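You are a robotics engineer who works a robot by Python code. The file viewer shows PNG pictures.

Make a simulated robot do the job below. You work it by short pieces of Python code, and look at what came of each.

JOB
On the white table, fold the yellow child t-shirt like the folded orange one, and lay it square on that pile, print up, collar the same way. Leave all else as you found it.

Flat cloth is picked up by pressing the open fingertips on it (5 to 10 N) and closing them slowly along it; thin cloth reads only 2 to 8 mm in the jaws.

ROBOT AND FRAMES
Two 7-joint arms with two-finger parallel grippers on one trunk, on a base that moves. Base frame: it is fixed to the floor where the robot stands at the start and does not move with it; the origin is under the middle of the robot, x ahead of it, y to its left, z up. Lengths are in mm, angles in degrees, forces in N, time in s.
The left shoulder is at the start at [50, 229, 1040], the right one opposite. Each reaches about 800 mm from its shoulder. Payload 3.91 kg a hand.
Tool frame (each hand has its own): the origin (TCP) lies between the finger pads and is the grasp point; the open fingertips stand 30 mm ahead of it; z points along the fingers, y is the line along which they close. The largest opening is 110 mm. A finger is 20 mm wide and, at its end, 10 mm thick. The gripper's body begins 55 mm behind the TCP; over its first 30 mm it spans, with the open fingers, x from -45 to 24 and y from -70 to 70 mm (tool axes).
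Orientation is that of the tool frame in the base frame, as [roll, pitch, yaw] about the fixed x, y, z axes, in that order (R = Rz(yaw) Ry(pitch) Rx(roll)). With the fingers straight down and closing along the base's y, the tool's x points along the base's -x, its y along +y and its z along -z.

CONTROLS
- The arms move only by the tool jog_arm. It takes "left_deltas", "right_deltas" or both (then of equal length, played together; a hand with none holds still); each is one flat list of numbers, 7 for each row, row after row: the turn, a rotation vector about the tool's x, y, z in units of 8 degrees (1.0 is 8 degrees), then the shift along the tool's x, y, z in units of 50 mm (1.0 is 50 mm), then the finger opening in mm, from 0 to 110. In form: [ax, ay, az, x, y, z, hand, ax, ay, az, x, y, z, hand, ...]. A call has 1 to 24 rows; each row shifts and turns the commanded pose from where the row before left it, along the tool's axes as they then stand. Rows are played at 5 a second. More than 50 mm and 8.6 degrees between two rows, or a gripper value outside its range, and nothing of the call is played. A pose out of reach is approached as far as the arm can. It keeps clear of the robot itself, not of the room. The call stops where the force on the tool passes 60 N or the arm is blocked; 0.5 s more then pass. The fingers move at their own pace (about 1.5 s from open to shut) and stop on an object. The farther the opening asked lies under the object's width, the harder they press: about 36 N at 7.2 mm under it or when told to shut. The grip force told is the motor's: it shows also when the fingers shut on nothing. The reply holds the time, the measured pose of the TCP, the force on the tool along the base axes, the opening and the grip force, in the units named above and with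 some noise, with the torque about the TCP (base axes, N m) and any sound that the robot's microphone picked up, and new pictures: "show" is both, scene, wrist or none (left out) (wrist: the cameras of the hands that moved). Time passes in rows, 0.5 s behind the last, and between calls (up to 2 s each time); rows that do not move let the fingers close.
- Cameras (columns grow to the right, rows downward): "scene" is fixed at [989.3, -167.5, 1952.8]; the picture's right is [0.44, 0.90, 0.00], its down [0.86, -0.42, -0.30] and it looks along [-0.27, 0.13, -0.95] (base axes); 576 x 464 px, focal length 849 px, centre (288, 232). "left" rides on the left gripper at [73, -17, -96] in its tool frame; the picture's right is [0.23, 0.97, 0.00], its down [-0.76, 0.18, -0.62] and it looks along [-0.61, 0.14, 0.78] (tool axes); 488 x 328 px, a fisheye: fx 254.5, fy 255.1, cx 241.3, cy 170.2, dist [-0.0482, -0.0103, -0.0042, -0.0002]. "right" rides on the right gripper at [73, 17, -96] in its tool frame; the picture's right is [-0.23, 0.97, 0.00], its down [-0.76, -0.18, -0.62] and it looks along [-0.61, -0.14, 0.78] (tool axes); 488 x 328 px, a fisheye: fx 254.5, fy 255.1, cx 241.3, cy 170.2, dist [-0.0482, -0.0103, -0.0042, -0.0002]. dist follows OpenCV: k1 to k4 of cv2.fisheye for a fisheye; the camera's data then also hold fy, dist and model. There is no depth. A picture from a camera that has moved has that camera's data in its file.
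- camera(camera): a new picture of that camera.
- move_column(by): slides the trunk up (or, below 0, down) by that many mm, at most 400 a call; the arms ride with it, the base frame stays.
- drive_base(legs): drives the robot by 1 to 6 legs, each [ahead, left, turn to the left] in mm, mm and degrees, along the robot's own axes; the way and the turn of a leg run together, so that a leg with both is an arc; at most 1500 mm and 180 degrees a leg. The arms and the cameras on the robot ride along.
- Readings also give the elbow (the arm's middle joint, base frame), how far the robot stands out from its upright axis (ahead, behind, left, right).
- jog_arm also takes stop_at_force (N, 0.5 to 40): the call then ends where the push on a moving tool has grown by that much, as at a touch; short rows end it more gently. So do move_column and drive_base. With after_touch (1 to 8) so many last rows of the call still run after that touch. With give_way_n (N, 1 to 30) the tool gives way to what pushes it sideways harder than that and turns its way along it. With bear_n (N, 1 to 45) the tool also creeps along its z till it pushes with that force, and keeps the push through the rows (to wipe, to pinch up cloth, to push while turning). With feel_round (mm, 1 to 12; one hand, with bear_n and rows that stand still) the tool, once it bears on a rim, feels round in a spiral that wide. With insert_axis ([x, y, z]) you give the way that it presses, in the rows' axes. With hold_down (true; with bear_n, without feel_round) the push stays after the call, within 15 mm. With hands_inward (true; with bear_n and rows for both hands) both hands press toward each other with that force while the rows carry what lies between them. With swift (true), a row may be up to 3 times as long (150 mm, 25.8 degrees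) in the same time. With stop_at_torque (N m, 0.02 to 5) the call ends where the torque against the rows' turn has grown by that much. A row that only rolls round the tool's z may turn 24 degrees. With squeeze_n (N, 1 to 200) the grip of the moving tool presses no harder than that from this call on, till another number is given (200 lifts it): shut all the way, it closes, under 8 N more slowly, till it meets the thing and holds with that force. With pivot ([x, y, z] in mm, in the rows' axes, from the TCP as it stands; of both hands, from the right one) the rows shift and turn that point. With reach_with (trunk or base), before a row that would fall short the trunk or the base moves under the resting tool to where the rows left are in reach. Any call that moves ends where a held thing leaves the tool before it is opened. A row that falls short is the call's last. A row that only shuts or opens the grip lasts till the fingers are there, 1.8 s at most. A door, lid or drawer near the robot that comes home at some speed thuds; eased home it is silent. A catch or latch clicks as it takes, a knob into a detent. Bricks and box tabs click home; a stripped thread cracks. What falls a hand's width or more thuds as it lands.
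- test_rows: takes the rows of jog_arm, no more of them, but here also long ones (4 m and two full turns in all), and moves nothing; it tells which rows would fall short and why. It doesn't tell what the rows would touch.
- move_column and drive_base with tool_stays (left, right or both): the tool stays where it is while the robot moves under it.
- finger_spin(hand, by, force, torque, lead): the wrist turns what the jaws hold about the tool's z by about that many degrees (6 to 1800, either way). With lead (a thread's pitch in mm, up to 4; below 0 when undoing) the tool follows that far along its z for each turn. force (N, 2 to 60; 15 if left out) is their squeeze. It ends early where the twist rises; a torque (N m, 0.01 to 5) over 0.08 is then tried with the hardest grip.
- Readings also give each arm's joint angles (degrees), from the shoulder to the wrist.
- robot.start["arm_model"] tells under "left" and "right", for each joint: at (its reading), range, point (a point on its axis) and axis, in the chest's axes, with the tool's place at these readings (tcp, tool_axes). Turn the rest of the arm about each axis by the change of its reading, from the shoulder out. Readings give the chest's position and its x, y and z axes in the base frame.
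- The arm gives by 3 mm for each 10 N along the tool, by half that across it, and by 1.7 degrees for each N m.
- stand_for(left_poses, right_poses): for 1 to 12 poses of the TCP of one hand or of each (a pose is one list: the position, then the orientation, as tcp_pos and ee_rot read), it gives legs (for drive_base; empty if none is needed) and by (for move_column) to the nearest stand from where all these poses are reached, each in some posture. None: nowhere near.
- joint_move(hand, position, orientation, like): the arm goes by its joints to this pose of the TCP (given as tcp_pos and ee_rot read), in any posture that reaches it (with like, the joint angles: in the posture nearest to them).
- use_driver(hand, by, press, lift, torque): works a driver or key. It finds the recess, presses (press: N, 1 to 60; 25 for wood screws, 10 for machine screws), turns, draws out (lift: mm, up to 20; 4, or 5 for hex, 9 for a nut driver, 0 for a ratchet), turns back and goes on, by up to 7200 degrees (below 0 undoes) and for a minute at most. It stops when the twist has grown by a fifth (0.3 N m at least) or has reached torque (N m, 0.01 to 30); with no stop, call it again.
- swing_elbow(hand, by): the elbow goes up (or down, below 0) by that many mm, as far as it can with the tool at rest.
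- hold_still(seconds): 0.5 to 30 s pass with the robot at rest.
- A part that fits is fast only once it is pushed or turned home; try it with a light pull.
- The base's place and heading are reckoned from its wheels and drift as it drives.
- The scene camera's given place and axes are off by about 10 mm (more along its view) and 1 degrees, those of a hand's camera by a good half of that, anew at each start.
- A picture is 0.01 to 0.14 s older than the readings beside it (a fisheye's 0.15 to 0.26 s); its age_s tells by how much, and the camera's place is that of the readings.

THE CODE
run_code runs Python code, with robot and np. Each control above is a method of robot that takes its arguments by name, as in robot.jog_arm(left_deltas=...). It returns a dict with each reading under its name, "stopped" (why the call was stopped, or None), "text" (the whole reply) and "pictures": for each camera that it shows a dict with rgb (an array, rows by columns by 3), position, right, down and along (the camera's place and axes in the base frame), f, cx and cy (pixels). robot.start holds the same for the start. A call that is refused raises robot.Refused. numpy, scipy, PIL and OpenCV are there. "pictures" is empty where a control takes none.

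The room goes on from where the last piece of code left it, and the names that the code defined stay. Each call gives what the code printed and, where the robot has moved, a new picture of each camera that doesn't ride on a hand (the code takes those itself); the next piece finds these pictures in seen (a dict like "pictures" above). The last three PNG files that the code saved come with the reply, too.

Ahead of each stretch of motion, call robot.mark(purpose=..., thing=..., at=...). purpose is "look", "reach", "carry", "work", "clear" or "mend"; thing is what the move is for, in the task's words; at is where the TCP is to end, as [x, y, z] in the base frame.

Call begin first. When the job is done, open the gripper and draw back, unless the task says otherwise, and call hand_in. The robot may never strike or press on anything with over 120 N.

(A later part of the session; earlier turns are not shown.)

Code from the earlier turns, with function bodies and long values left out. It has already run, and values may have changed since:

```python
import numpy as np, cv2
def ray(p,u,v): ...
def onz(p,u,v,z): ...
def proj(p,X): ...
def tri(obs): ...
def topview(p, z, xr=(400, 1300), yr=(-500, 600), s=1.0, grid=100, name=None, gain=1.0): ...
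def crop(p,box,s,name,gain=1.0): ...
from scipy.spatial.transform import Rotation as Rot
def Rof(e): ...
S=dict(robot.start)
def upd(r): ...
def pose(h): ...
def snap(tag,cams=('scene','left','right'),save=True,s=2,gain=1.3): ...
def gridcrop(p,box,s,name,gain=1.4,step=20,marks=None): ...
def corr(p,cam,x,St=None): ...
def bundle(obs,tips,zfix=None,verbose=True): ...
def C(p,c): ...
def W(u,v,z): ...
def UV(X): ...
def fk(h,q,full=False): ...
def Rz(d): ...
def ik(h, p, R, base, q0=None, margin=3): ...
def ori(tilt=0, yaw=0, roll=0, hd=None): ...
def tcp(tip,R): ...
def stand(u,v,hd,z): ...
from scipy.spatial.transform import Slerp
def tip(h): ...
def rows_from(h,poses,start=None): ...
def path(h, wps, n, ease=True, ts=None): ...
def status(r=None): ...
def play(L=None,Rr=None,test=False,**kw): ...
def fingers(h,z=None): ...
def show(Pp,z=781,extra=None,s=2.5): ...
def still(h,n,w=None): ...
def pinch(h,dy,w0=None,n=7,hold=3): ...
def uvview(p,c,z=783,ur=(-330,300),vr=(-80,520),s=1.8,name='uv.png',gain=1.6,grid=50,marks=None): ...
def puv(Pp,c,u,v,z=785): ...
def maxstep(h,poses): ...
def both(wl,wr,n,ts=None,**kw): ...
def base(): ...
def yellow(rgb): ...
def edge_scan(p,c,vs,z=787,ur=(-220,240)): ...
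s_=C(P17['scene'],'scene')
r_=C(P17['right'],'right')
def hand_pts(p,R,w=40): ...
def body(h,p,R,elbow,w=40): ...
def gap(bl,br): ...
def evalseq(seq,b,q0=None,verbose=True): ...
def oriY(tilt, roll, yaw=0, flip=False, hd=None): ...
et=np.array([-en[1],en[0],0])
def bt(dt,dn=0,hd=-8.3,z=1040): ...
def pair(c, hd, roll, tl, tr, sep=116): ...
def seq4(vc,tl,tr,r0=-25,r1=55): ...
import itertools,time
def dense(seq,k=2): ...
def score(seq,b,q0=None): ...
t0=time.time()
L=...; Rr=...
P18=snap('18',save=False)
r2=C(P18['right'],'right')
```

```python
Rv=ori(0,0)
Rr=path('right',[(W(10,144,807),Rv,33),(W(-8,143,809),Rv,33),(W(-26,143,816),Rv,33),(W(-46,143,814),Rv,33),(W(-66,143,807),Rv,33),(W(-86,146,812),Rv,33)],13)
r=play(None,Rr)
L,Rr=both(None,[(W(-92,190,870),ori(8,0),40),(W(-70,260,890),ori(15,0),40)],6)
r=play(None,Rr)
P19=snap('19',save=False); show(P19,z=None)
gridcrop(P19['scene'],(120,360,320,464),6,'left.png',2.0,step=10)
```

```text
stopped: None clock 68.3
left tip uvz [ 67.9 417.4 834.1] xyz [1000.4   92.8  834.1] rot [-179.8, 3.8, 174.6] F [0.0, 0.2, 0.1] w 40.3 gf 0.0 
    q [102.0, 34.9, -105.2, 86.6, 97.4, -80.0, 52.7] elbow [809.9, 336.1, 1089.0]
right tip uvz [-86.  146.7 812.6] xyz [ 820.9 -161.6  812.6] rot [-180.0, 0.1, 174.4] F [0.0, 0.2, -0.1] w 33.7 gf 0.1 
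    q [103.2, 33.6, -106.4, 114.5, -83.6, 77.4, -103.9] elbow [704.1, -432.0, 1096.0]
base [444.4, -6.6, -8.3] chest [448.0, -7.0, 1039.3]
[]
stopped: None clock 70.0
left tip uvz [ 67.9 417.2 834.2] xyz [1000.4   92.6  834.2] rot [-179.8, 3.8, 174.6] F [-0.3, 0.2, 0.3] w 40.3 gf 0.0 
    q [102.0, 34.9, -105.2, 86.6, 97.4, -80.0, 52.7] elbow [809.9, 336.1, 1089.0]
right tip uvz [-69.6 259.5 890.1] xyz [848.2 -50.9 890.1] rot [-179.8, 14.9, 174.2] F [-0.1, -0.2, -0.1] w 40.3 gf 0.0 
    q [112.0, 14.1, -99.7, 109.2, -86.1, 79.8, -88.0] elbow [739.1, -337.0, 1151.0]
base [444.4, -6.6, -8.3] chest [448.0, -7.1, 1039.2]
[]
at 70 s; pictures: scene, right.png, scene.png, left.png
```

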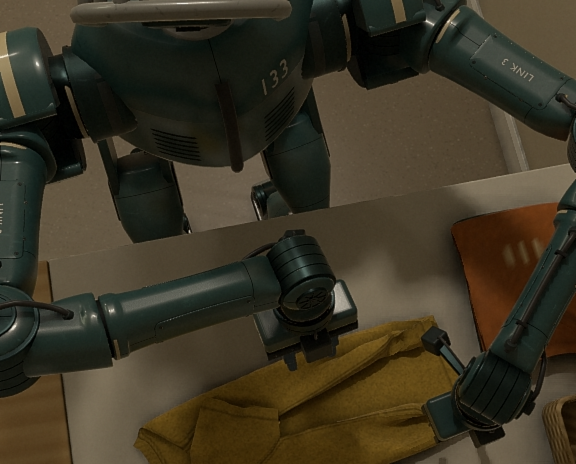

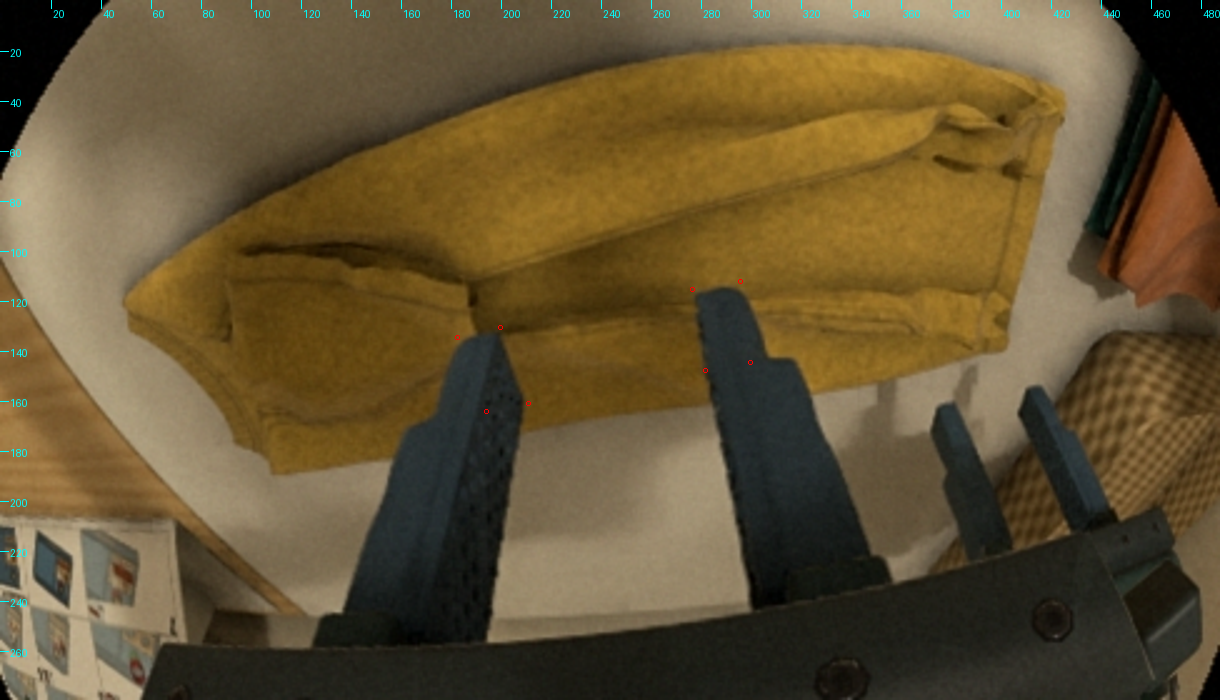

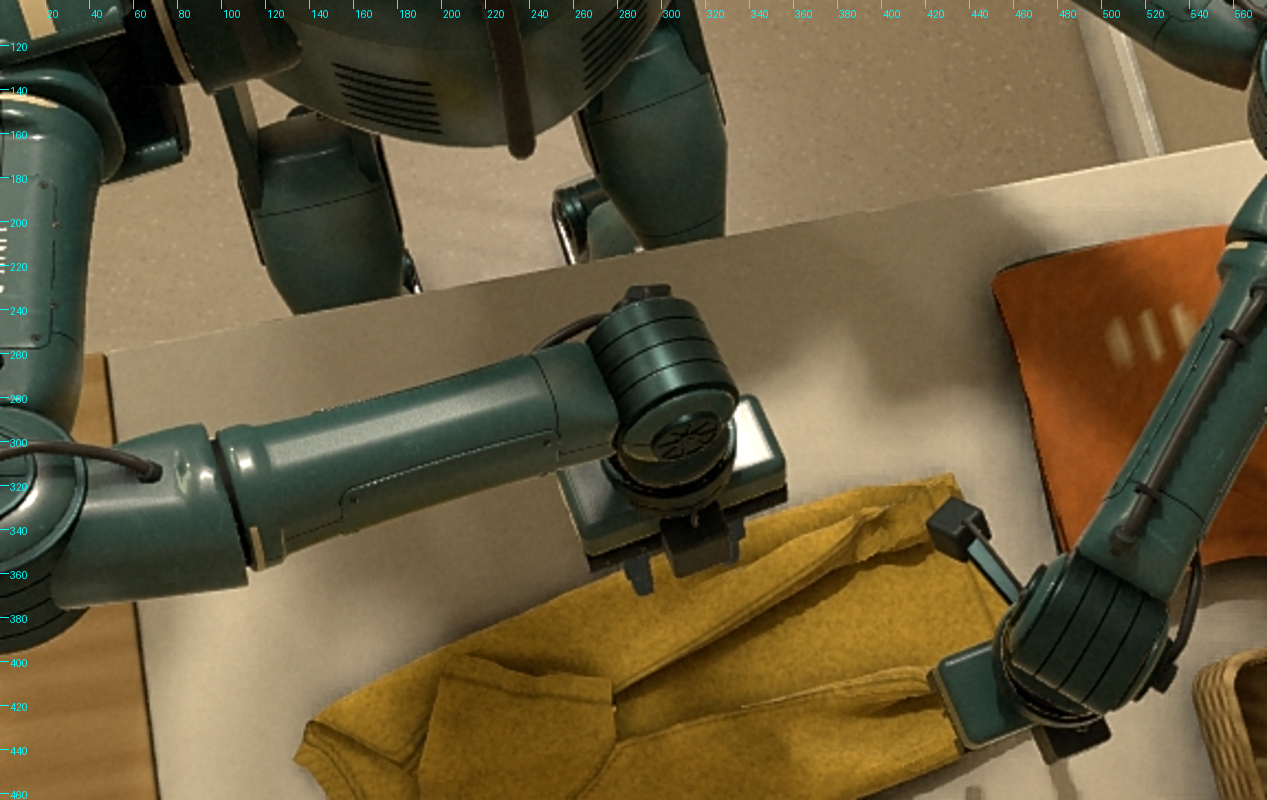

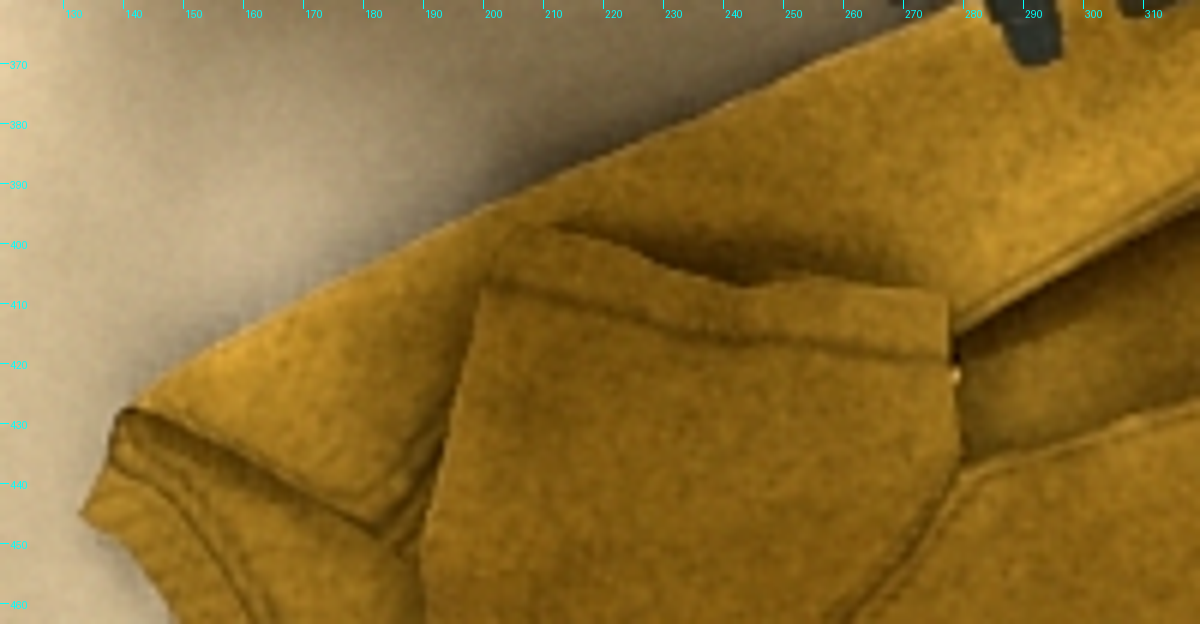

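```python
uvview(P19['scene'],'scene',z=795,ur=(-120,120),vr=(300,500),name='scene.png',s=4,grid=20)
def pair3(v,z,roll=0,ft=4,nt=30,uf=68,un=-60): return dict(left=(W(uf,v,z),ori(ft,0,roll)),right=(W(un,v,z+4),ori(nt,0,roll)))
seq=[pair3(416,787),pair3(420,880),pair3(370,960),pair3(280,930),pair3(200,860,10),pair3(160,812,15)]
evalseq(seq,base())
L=[(tcp(*s['left']),s['left'][1],40) for s in seq]; Rr=[(tcp(*s['right']),s['right'][1],40) for s in seq]
t=play(L,Rr,test=True)
```

```text
0  l err0 q[  98   35 -107   87   94  -75   54] low867 t531 r err0 q[ 103  -19 -111   88 -106   74  -70] low843 gap 23
1  l err0 q[ 106   36 -103   86  100  -85   52] low960 t534 r err0 q[ 112  -17 -101   87  -98   80  -77] low936 gap 23
2  l err0 q[113  26 -99  78 106 -93  53] low1040 t492 r err0 q[119  -6 -93  95 -91  85 -82] low1016 gap 23
3  l err0 q[ 109   13 -100   70  106  -89   59] low1010 t425 r err0 q[117  10 -97 113 -96  82 -79] low986 gap 23
4  l err0 q[ 102   -9 -106   50  102  -91   59] low928 t309 r err0 q[ 109   31 -106  130 -113   70  -75] low913 gap 24
5  l err7 q[ 88 -20 -90  34  77 -98  56] low873 t250 r err0 q[ 103   43 -113  134 -126   61  -76] low858 gap 24
left hand would fall short: row 6 (row 6: joint 2 at its end (1 is at the shoulder); short by 6.0 mm and 0.0 degrees; no clear posture reaches the last pose from here; it does with the base 0.0 mm ahead and -100.0 to the left; it does with the tool turned by [-30.0, 4.0, -2.0] degrees about the base axes; with reach_with the robot looks for a place from which the rows are in reach)
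at 70 s; pictures: scene, scene.png
```

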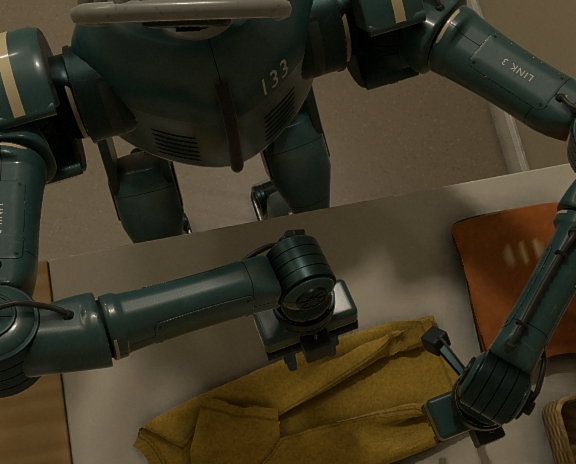

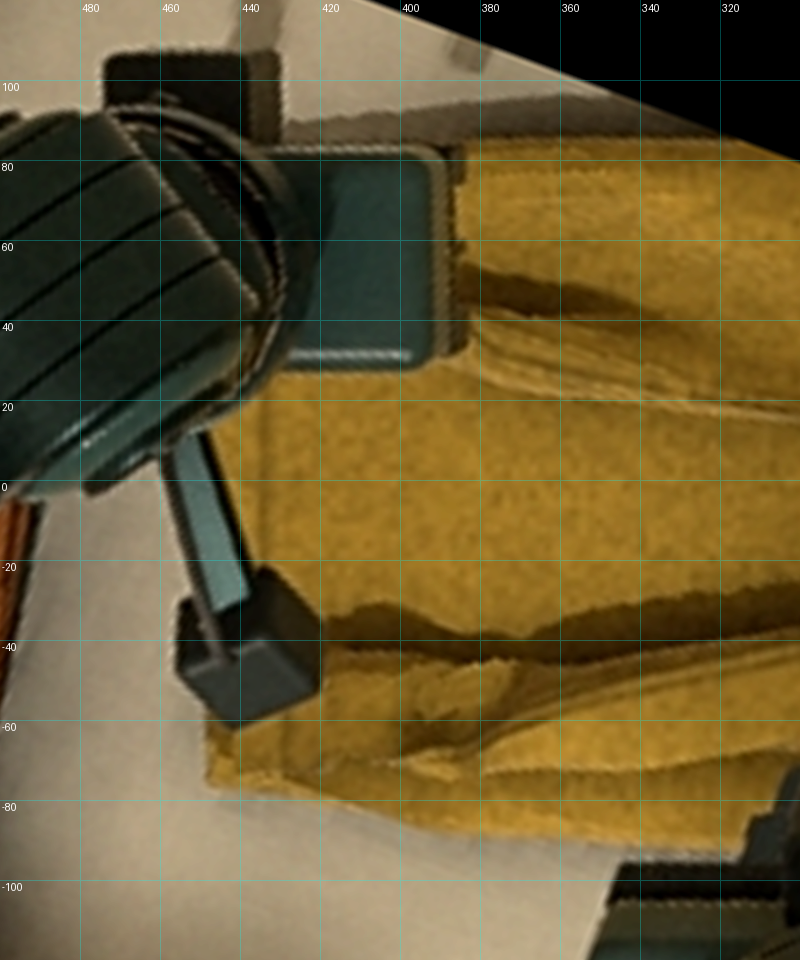

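```python
def pathgap(L,Rr):
    q={h:np.array(S[h+'_joint angles']) for h in('left','right')}; out=[]; tm=0
    for a_,b_ in zip(L,Rr):
        bd={}
        for h,x in(('left',a_),('right',b_)):
            q[h],e,el=ik(h,x[0],x[1],base(),q[h]); bd[h]=body(h,x[0],x[1],el,x[2])
        out.append(round(gap(bd['left'],bd['right']))); tm=max(tm,(bd['left'][0]@et+bd['left'][1]).max())
    return out,round(tm)
robot.mark(purpose='reach',thing='hem corners of the yellow t-shirt',at=[float(x) for x in W(68,416,815)])
L,Rr=both([(W(69,417,826),ori(3,0),40),(W(69,417,812),ori(3,0),40)],[(W(-72,340,850),ori(30,0),40),(W(-60,416,818),ori(30,0),40)],8)
print(pathgap(L,Rr))
if min(pathgap(L,Rr)[0])>15:
    r=play(L,Rr)
    P20=snap('20',save=False); show(P20,z=788)
```

```text
([46, 34, 28, 33, 33, 32, 28, 26], 587)
stopped: None clock 71.9
left tip uvz [ 69.4 417.  812.4] xyz [1001.8   92.3  812.4] rot [180.0, 3.3, 174.1] F [-0.1, 0.0, 0.2] w 40.3 gf 0.0 
    q [99.6, 34.4, -105.7, 85.7, 96.1, -78.5, 52.1] elbow [813.1, 333.1, 1079.0]
right tip uvz [-61.3 417.  817.8] xyz [871.8 105.1 817.8] rot [179.9, 30.1, 174.7] F [0.2, 0.1, -0.2] w 40.3 gf 0.1 
    q [105.3, -17.8, -107.2, 88.8, -104.7, 76.1, -72.0] elbow [759.0, -168.0, 1110.0]
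base [444.4, -6.6, -8.3] chest [448.0, -7.0, 1039.2]
[]
at 72 s; pictures: scene, left.png, right.png, scene.png
```

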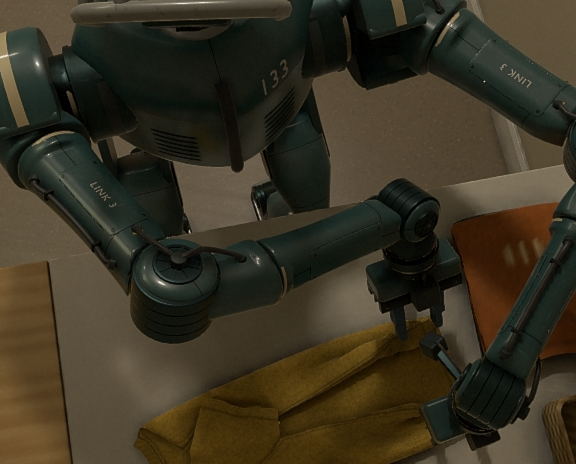

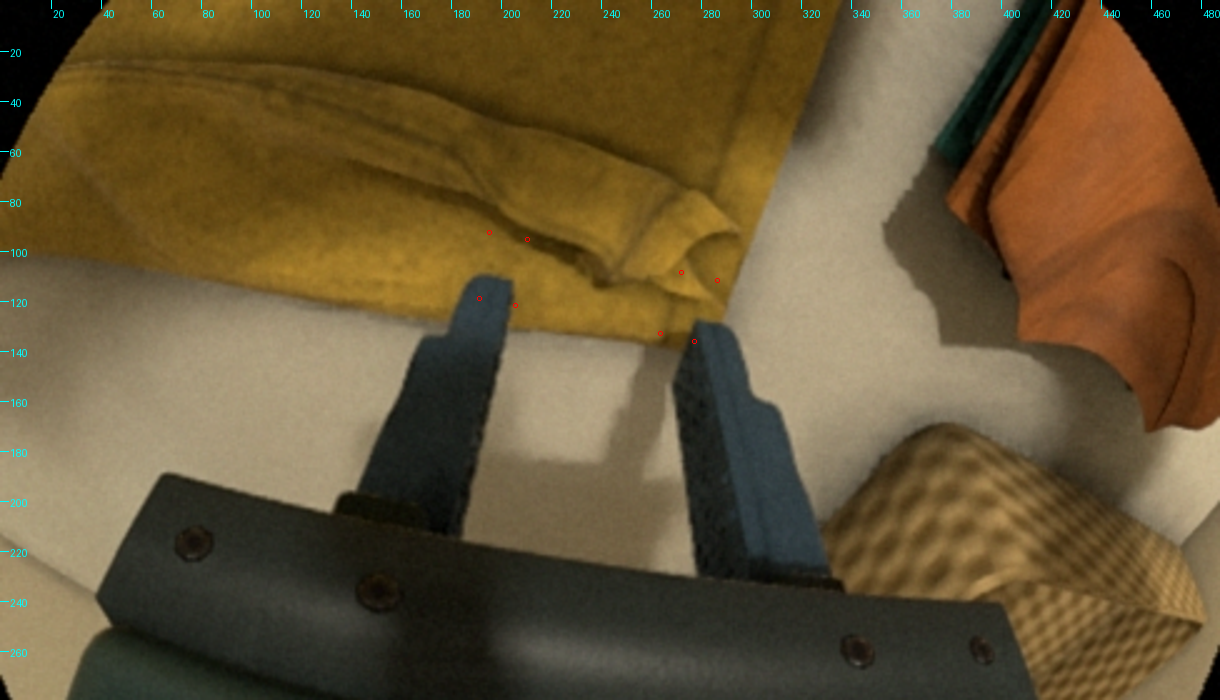

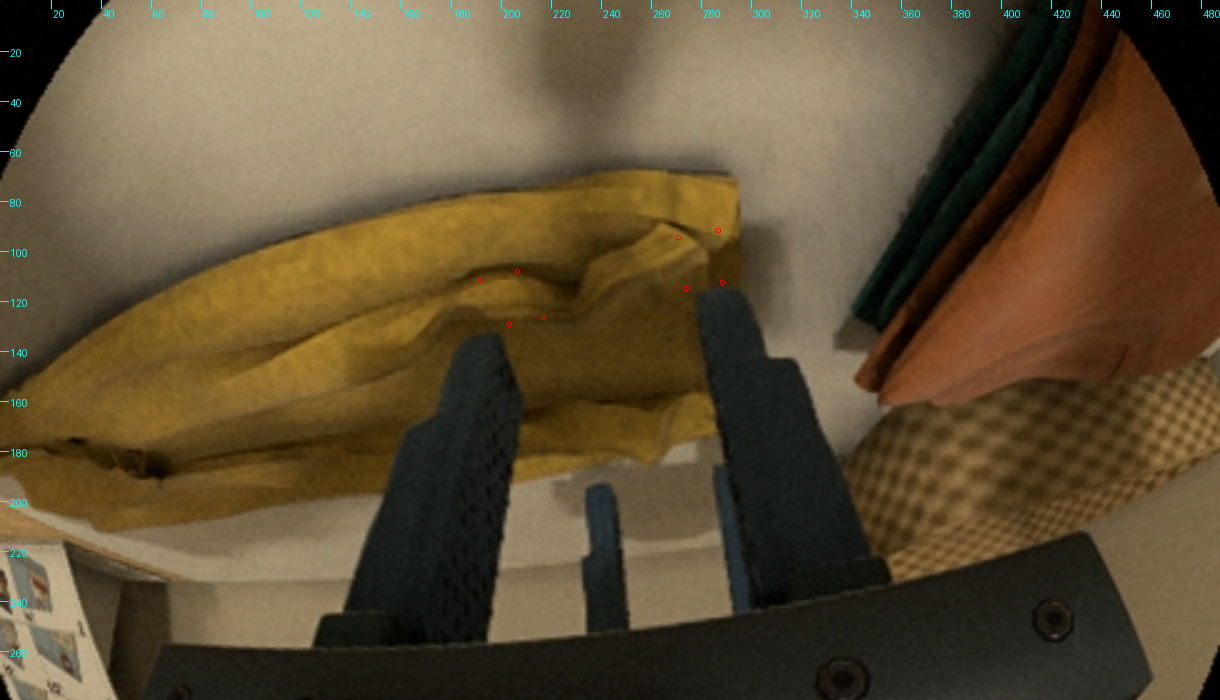

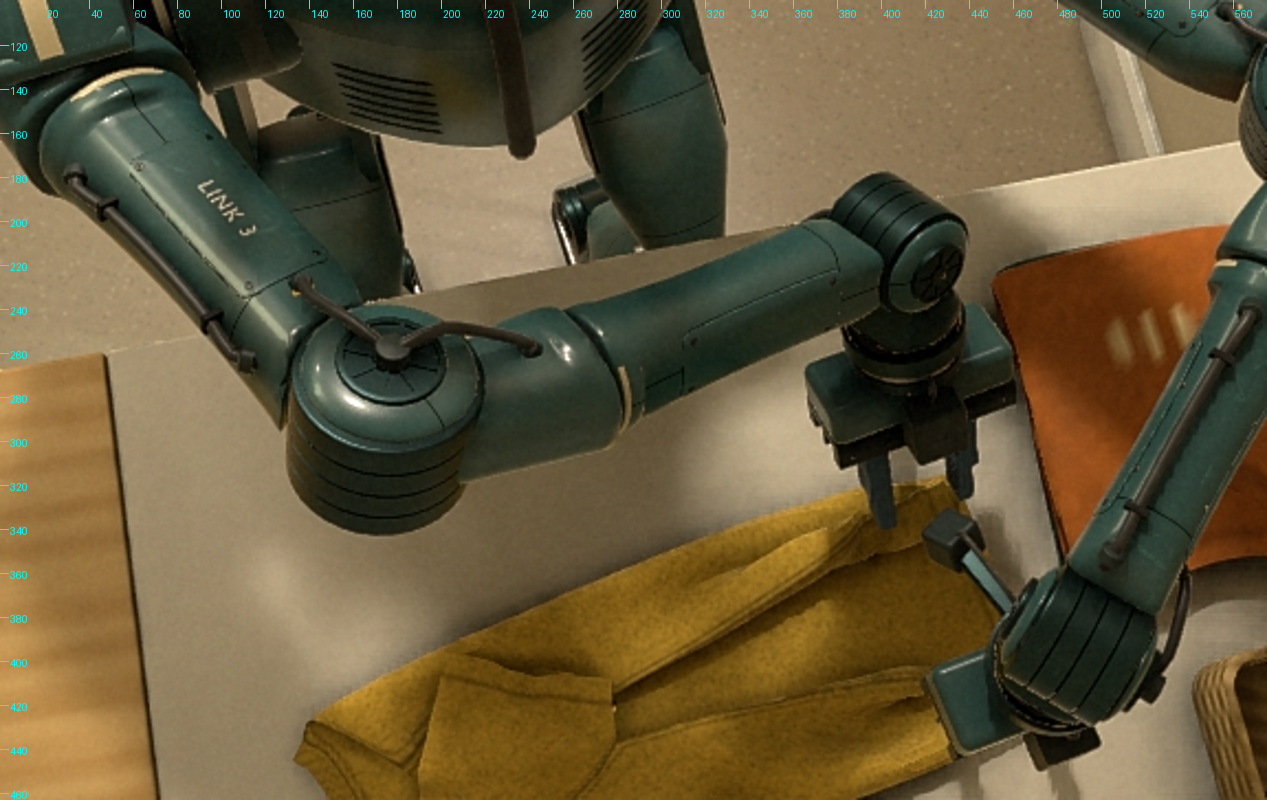

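```python
L=path('left',[(W(70,416,789),ori(3,0),40)],4); Rr=path('right',[(W(-64,414.5,794),ori(30,0),40)],4)
r=play(L,Rr)
r=play(still('left',6),still('right',6),bear_n=9)
P21=snap('21',save=False)
gridcrop(P21['left'],(100,20,400,220),3,'a.png',1.2); gridcrop(P21['right'],(100,40,400,240),3,'b.png',1.3)
```

```text
stopped: None clock 73.1
left tip uvz [ 69.3 416.8 789. ] xyz [1001.7   92.1  789. ] rot [179.8, 2.8, 174.6] F [0.3, 0.2, 1.1] w 40.3 gf 0.0 
    q [97.9, 33.4, -107.7, 84.6, 95.6, -75.9, 52.5] elbow [816.1, 329.0, 1071.0]
right tip uvz [-63.7 413.3 794.5] xyz [869.  101.6 794.5] rot [179.8, 30.1, 174.2] F [0.2, 0.1, 0.5] w 40.3 gf 0.0 
    q [103.2, -18.3, -109.9, 89.3, -106.9, 74.7, -69.3] elbow [761.0, -166.1, 1099.2]
base [444.4, -6.6, -8.3] chest [447.9, -7.1, 1039.8]
[]
stopped: None clock 74.5
left tip uvz [ 69.7 416.4 786.4] xyz [1002.1   91.7  786.4] rot [179.8, 3.0, 174.6] F [0.1, 1.3, 8.5] w 40.3 gf 0.2 
    q [97.5, 33.3, -107.7, 84.4, 95.2, -75.6, 52.5] elbow [817.0, 327.9, 1069.0]
right tip uvz [-60.8 413.8 790.7] xyz [872.  101.8 790.7] rot [179.8, 30.3, 174.2] F [-2.3, 0.7, 10.0] w 40.3 gf 0.0 
    q [102.6, -18.5, -110.5, 88.4, -107.3, 74.2, -69.7] elbow [761.9, -165.0, 1095.9]
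base [444.4, -6.5, -8.3] chest [447.0, -7.1, 1040.1]
[]
at 75 s; pictures: scene, a.png, b.png
```

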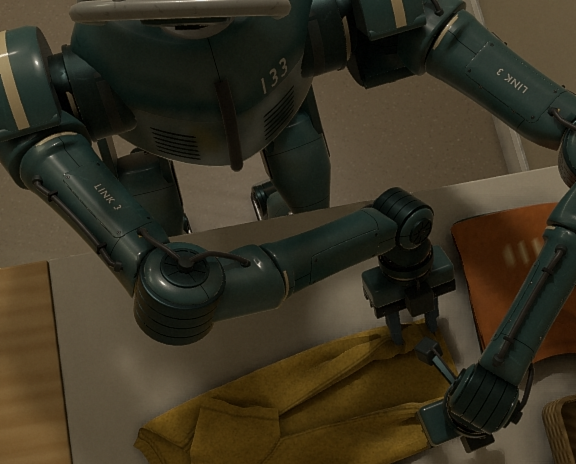

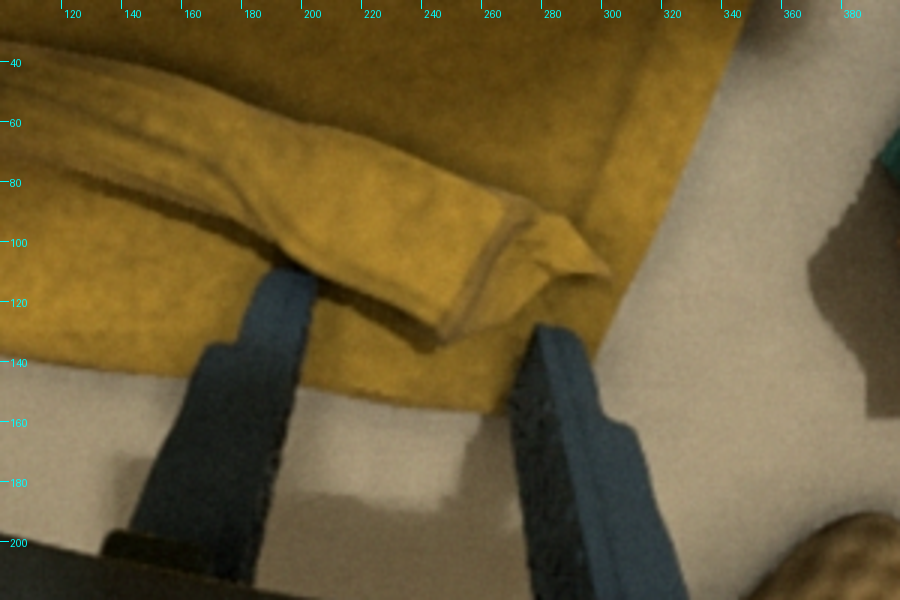

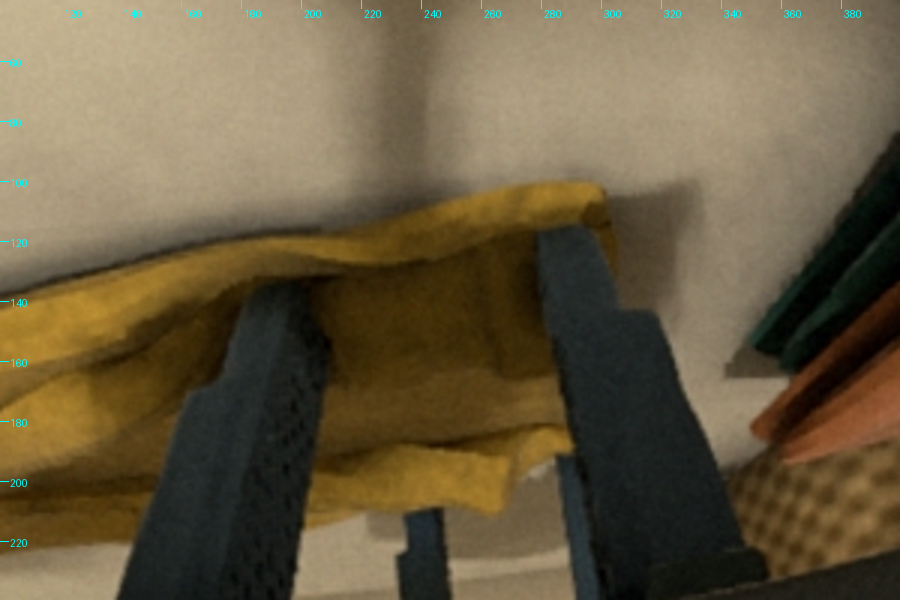

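```python
robot.mark(purpose='work',thing='fold the yellow t-shirt in half, hem to collar',at=[float(x) for x in W(68,180,845)])
r=play(pinch('left',0,n=7),pinch('right',0,n=7),bear_n=9)
P22=snap('22',save=False)
gridcrop(P22['left'],(100,20,400,220),3,'a.png',1.2); gridcrop(P22['right'],(100,40,400,240),3,'b.png',1.3)
gridcrop(P22['scene'],(100,260,576,464),2.6,'c.png',1.8)
```

```text
stopped: None clock 78.9
left tip uvz [ 70.5 415.6 786.8] xyz [1002.8   90.8  786.8] rot [179.9, 3.2, 174.8] F [-1.1, 0.1, 8.8] w 4.1 gf 36.3 
    q [97.3, 33.4, -107.5, 84.4, 95.0, -75.5, 52.8] elbow [817.0, 327.9, 1069.0]
right tip uvz [-58.2 412.7 790.4] xyz [874.4 100.5 790.4] rot [-179.8, 30.6, 174.2] F [-0.7, -2.0, 10.2] w 4.4 gf 36.0 
    q [102.5, -18.8, -110.8, 87.9, -107.4, 74.4, -69.8] elbow [760.9, -163.9, 1096.0]
base [444.4, -6.6, -8.3] chest [446.9, -7.4, 1040.1]
[]
at 79 s; pictures: scene, a.png, b.png, c.png
```

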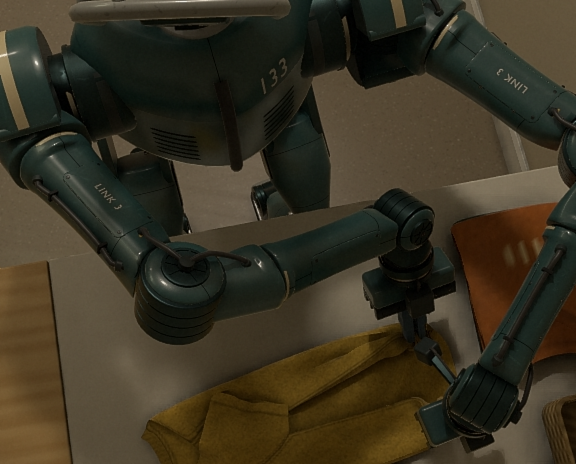

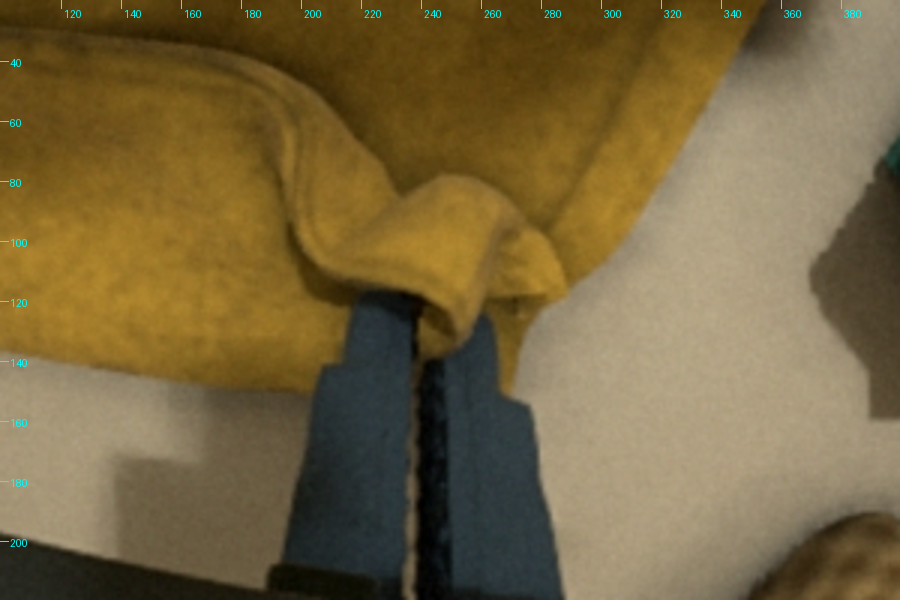

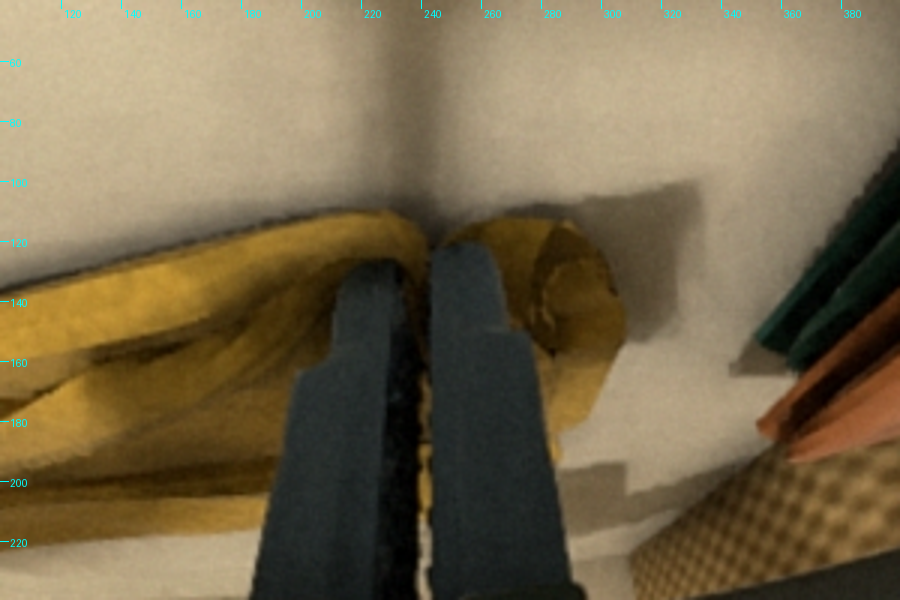

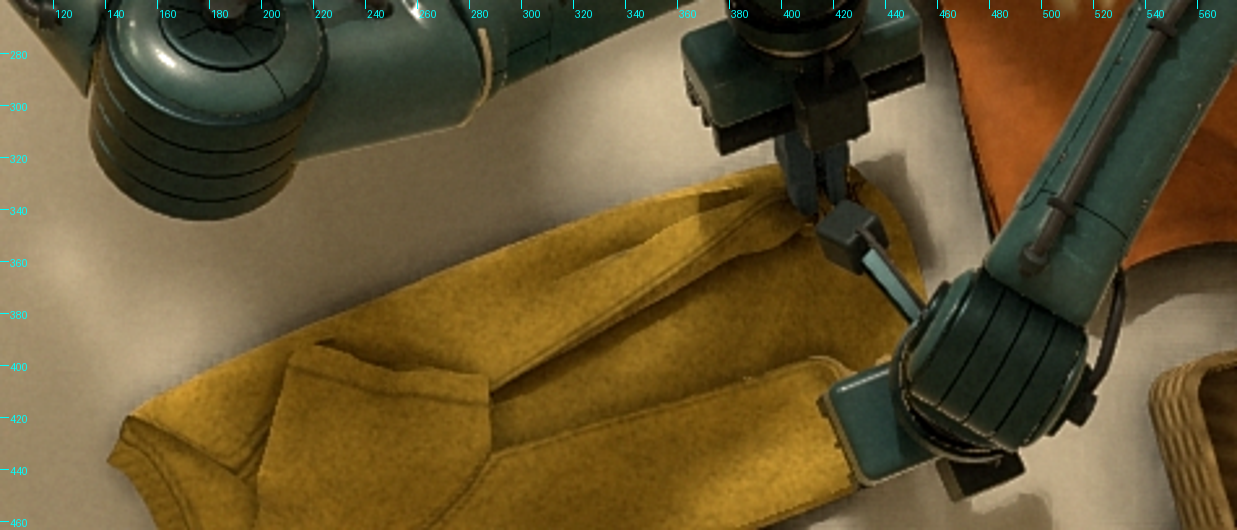

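```python
def go3(wps,n,**kw):
    wl=[(W(72,v,z),ori(3,0,ro),0) for v,z,ro in wps]; wr=[(W(-64,v-2,z+3),ori(30,0,ro),0) for v,z,ro in wps]
    L,Rr=both(wl,wr,n); print(pathgap(L,Rr)); t=play(L,Rr,test=True)
    if 'every row' in t['text']: return play(L,Rr,**kw)
r=go3([(420,830,0),(424,900,0)],8)
P23=snap('23',save=False); show(P23,z=None)
print('neckN',puv(P22,'scene',141,436,784))
```

```text
([28, 30, 32, 33, 33, 33, 33, 33], 585)
every row is in reach
stopped: None clock 81.7
left tip uvz [ 72.1 424.6 895.1] xyz [1005.2   99.6  895.1] rot [179.8, 2.7, 174.1] F [-0.3, 0.1, -0.2] w 4.1 gf 36.7 
    q [107.2, 34.2, -102.8, 82.6, 102.3, -87.4, 49.0] elbow [805.8, 334.0, 1115.0]
right tip uvz [-63.2 422.  898.1] xyz [870.3 110.2 898.1] rot [179.6, 29.3, 174.5] F [0.4, -0.2, -0.5] w 4.4 gf 36.3 
    q [112.1, -16.0, -98.2, 87.1, -97.0, 81.9, -78.2] elbow [750.0, -175.9, 1147.9]
base [444.4, -6.6, -8.3] chest [448.1, -6.9, 1040.1]
[]
neckN [-63.   22.4 784. ]
at 82 s; pictures: scene, left.png, right.png, scene.png
```

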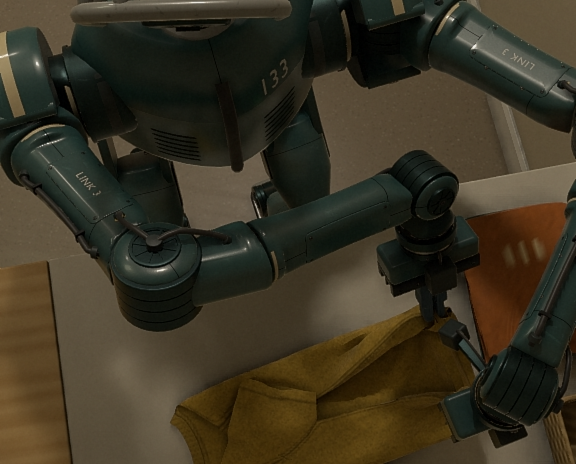

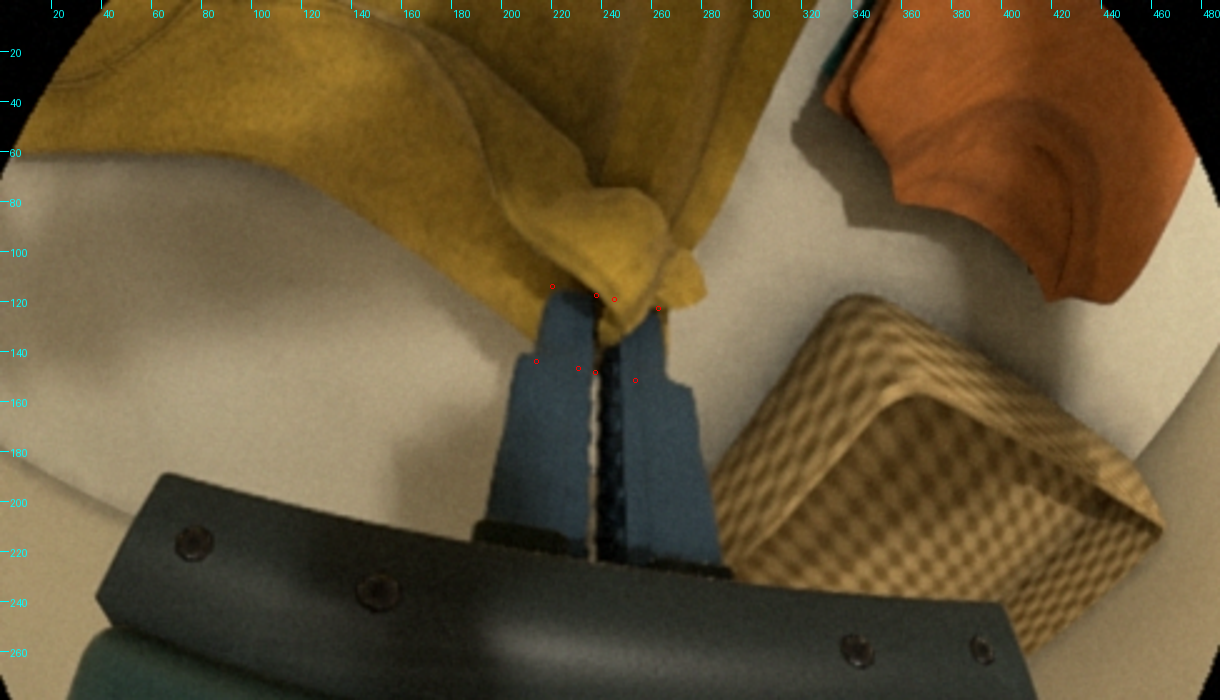

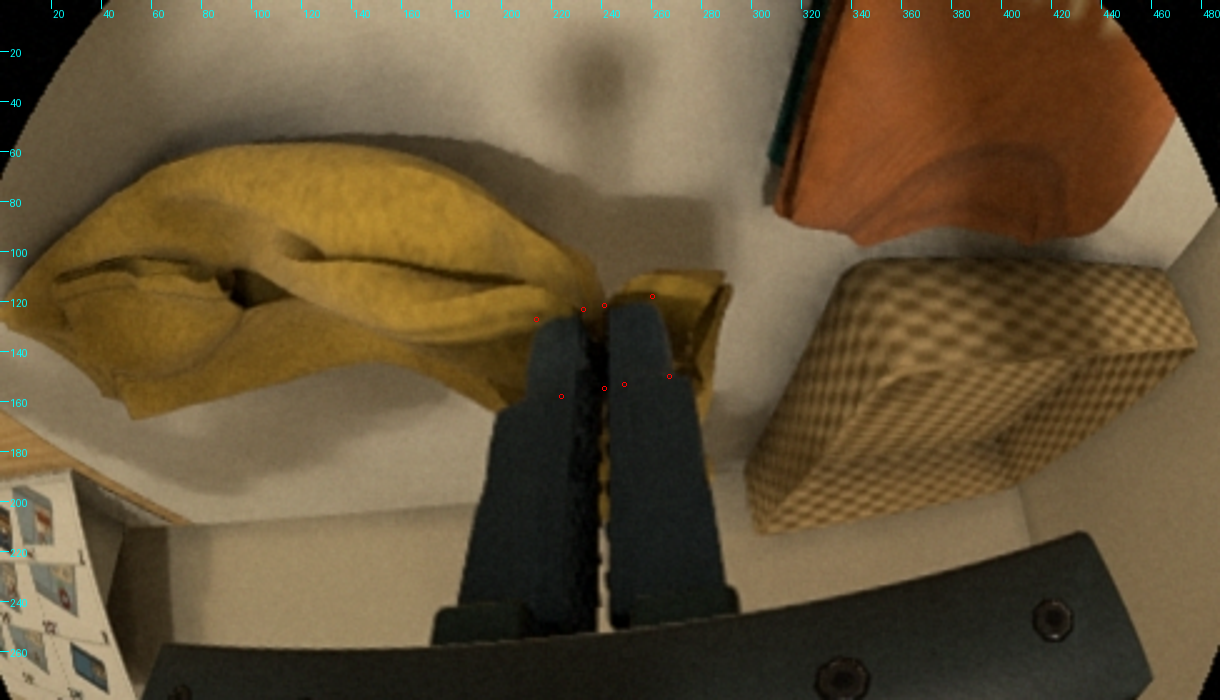

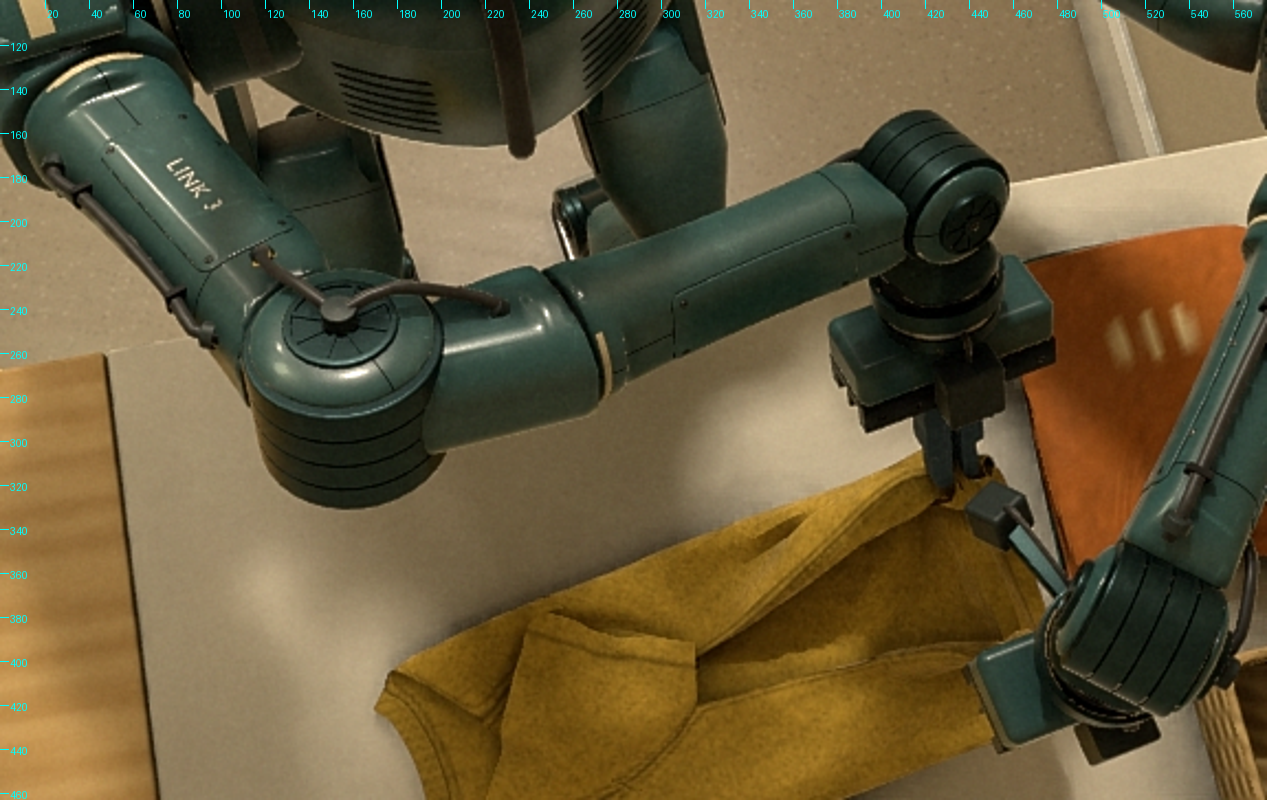

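```python
r=go3([(432,935,0),(418,955,0),(335,962,3)],11)
P24=snap('24',save=False); show(P24,z=None)
uvview(P24['scene'],'scene',z=787,ur=(-150,150),name='left.png',s=2)
```

```text
([31, 32, 32, 33, 33, 33, 33, 33, 33, 33, 33], 586)
every row is in reach
stopped: None clock 84.6
left tip uvz [ 72.7 335.1 961.2] xyz [997.1  10.4 961.2] rot [177.4, 2.8, 174.3] F [-0.3, 0.1, -0.1] w 4.1 gf 35.7 
    q [111.4, 18.0, -98.8, 70.4, 106.0, -95.5, 53.8] elbow [818.9, 250.0, 1148.0]
right tip uvz [-64.6 334.1 964.5] xyz [860.4  22.8 964.5] rot [176.9, 30.0, 172.7] F [0.3, -0.3, -0.2] w 4.4 gf 36.0 
    q [117.4, 2.8, -91.9, 104.4, -93.7, 85.2, -78.9] elbow [740.1, -274.0, 1183.1]
base [444.4, -6.5, -8.3] chest [448.1, -6.8, 1040.6]
[]
at 85 s; pictures: scene, right.png, scene.png, left.png
```

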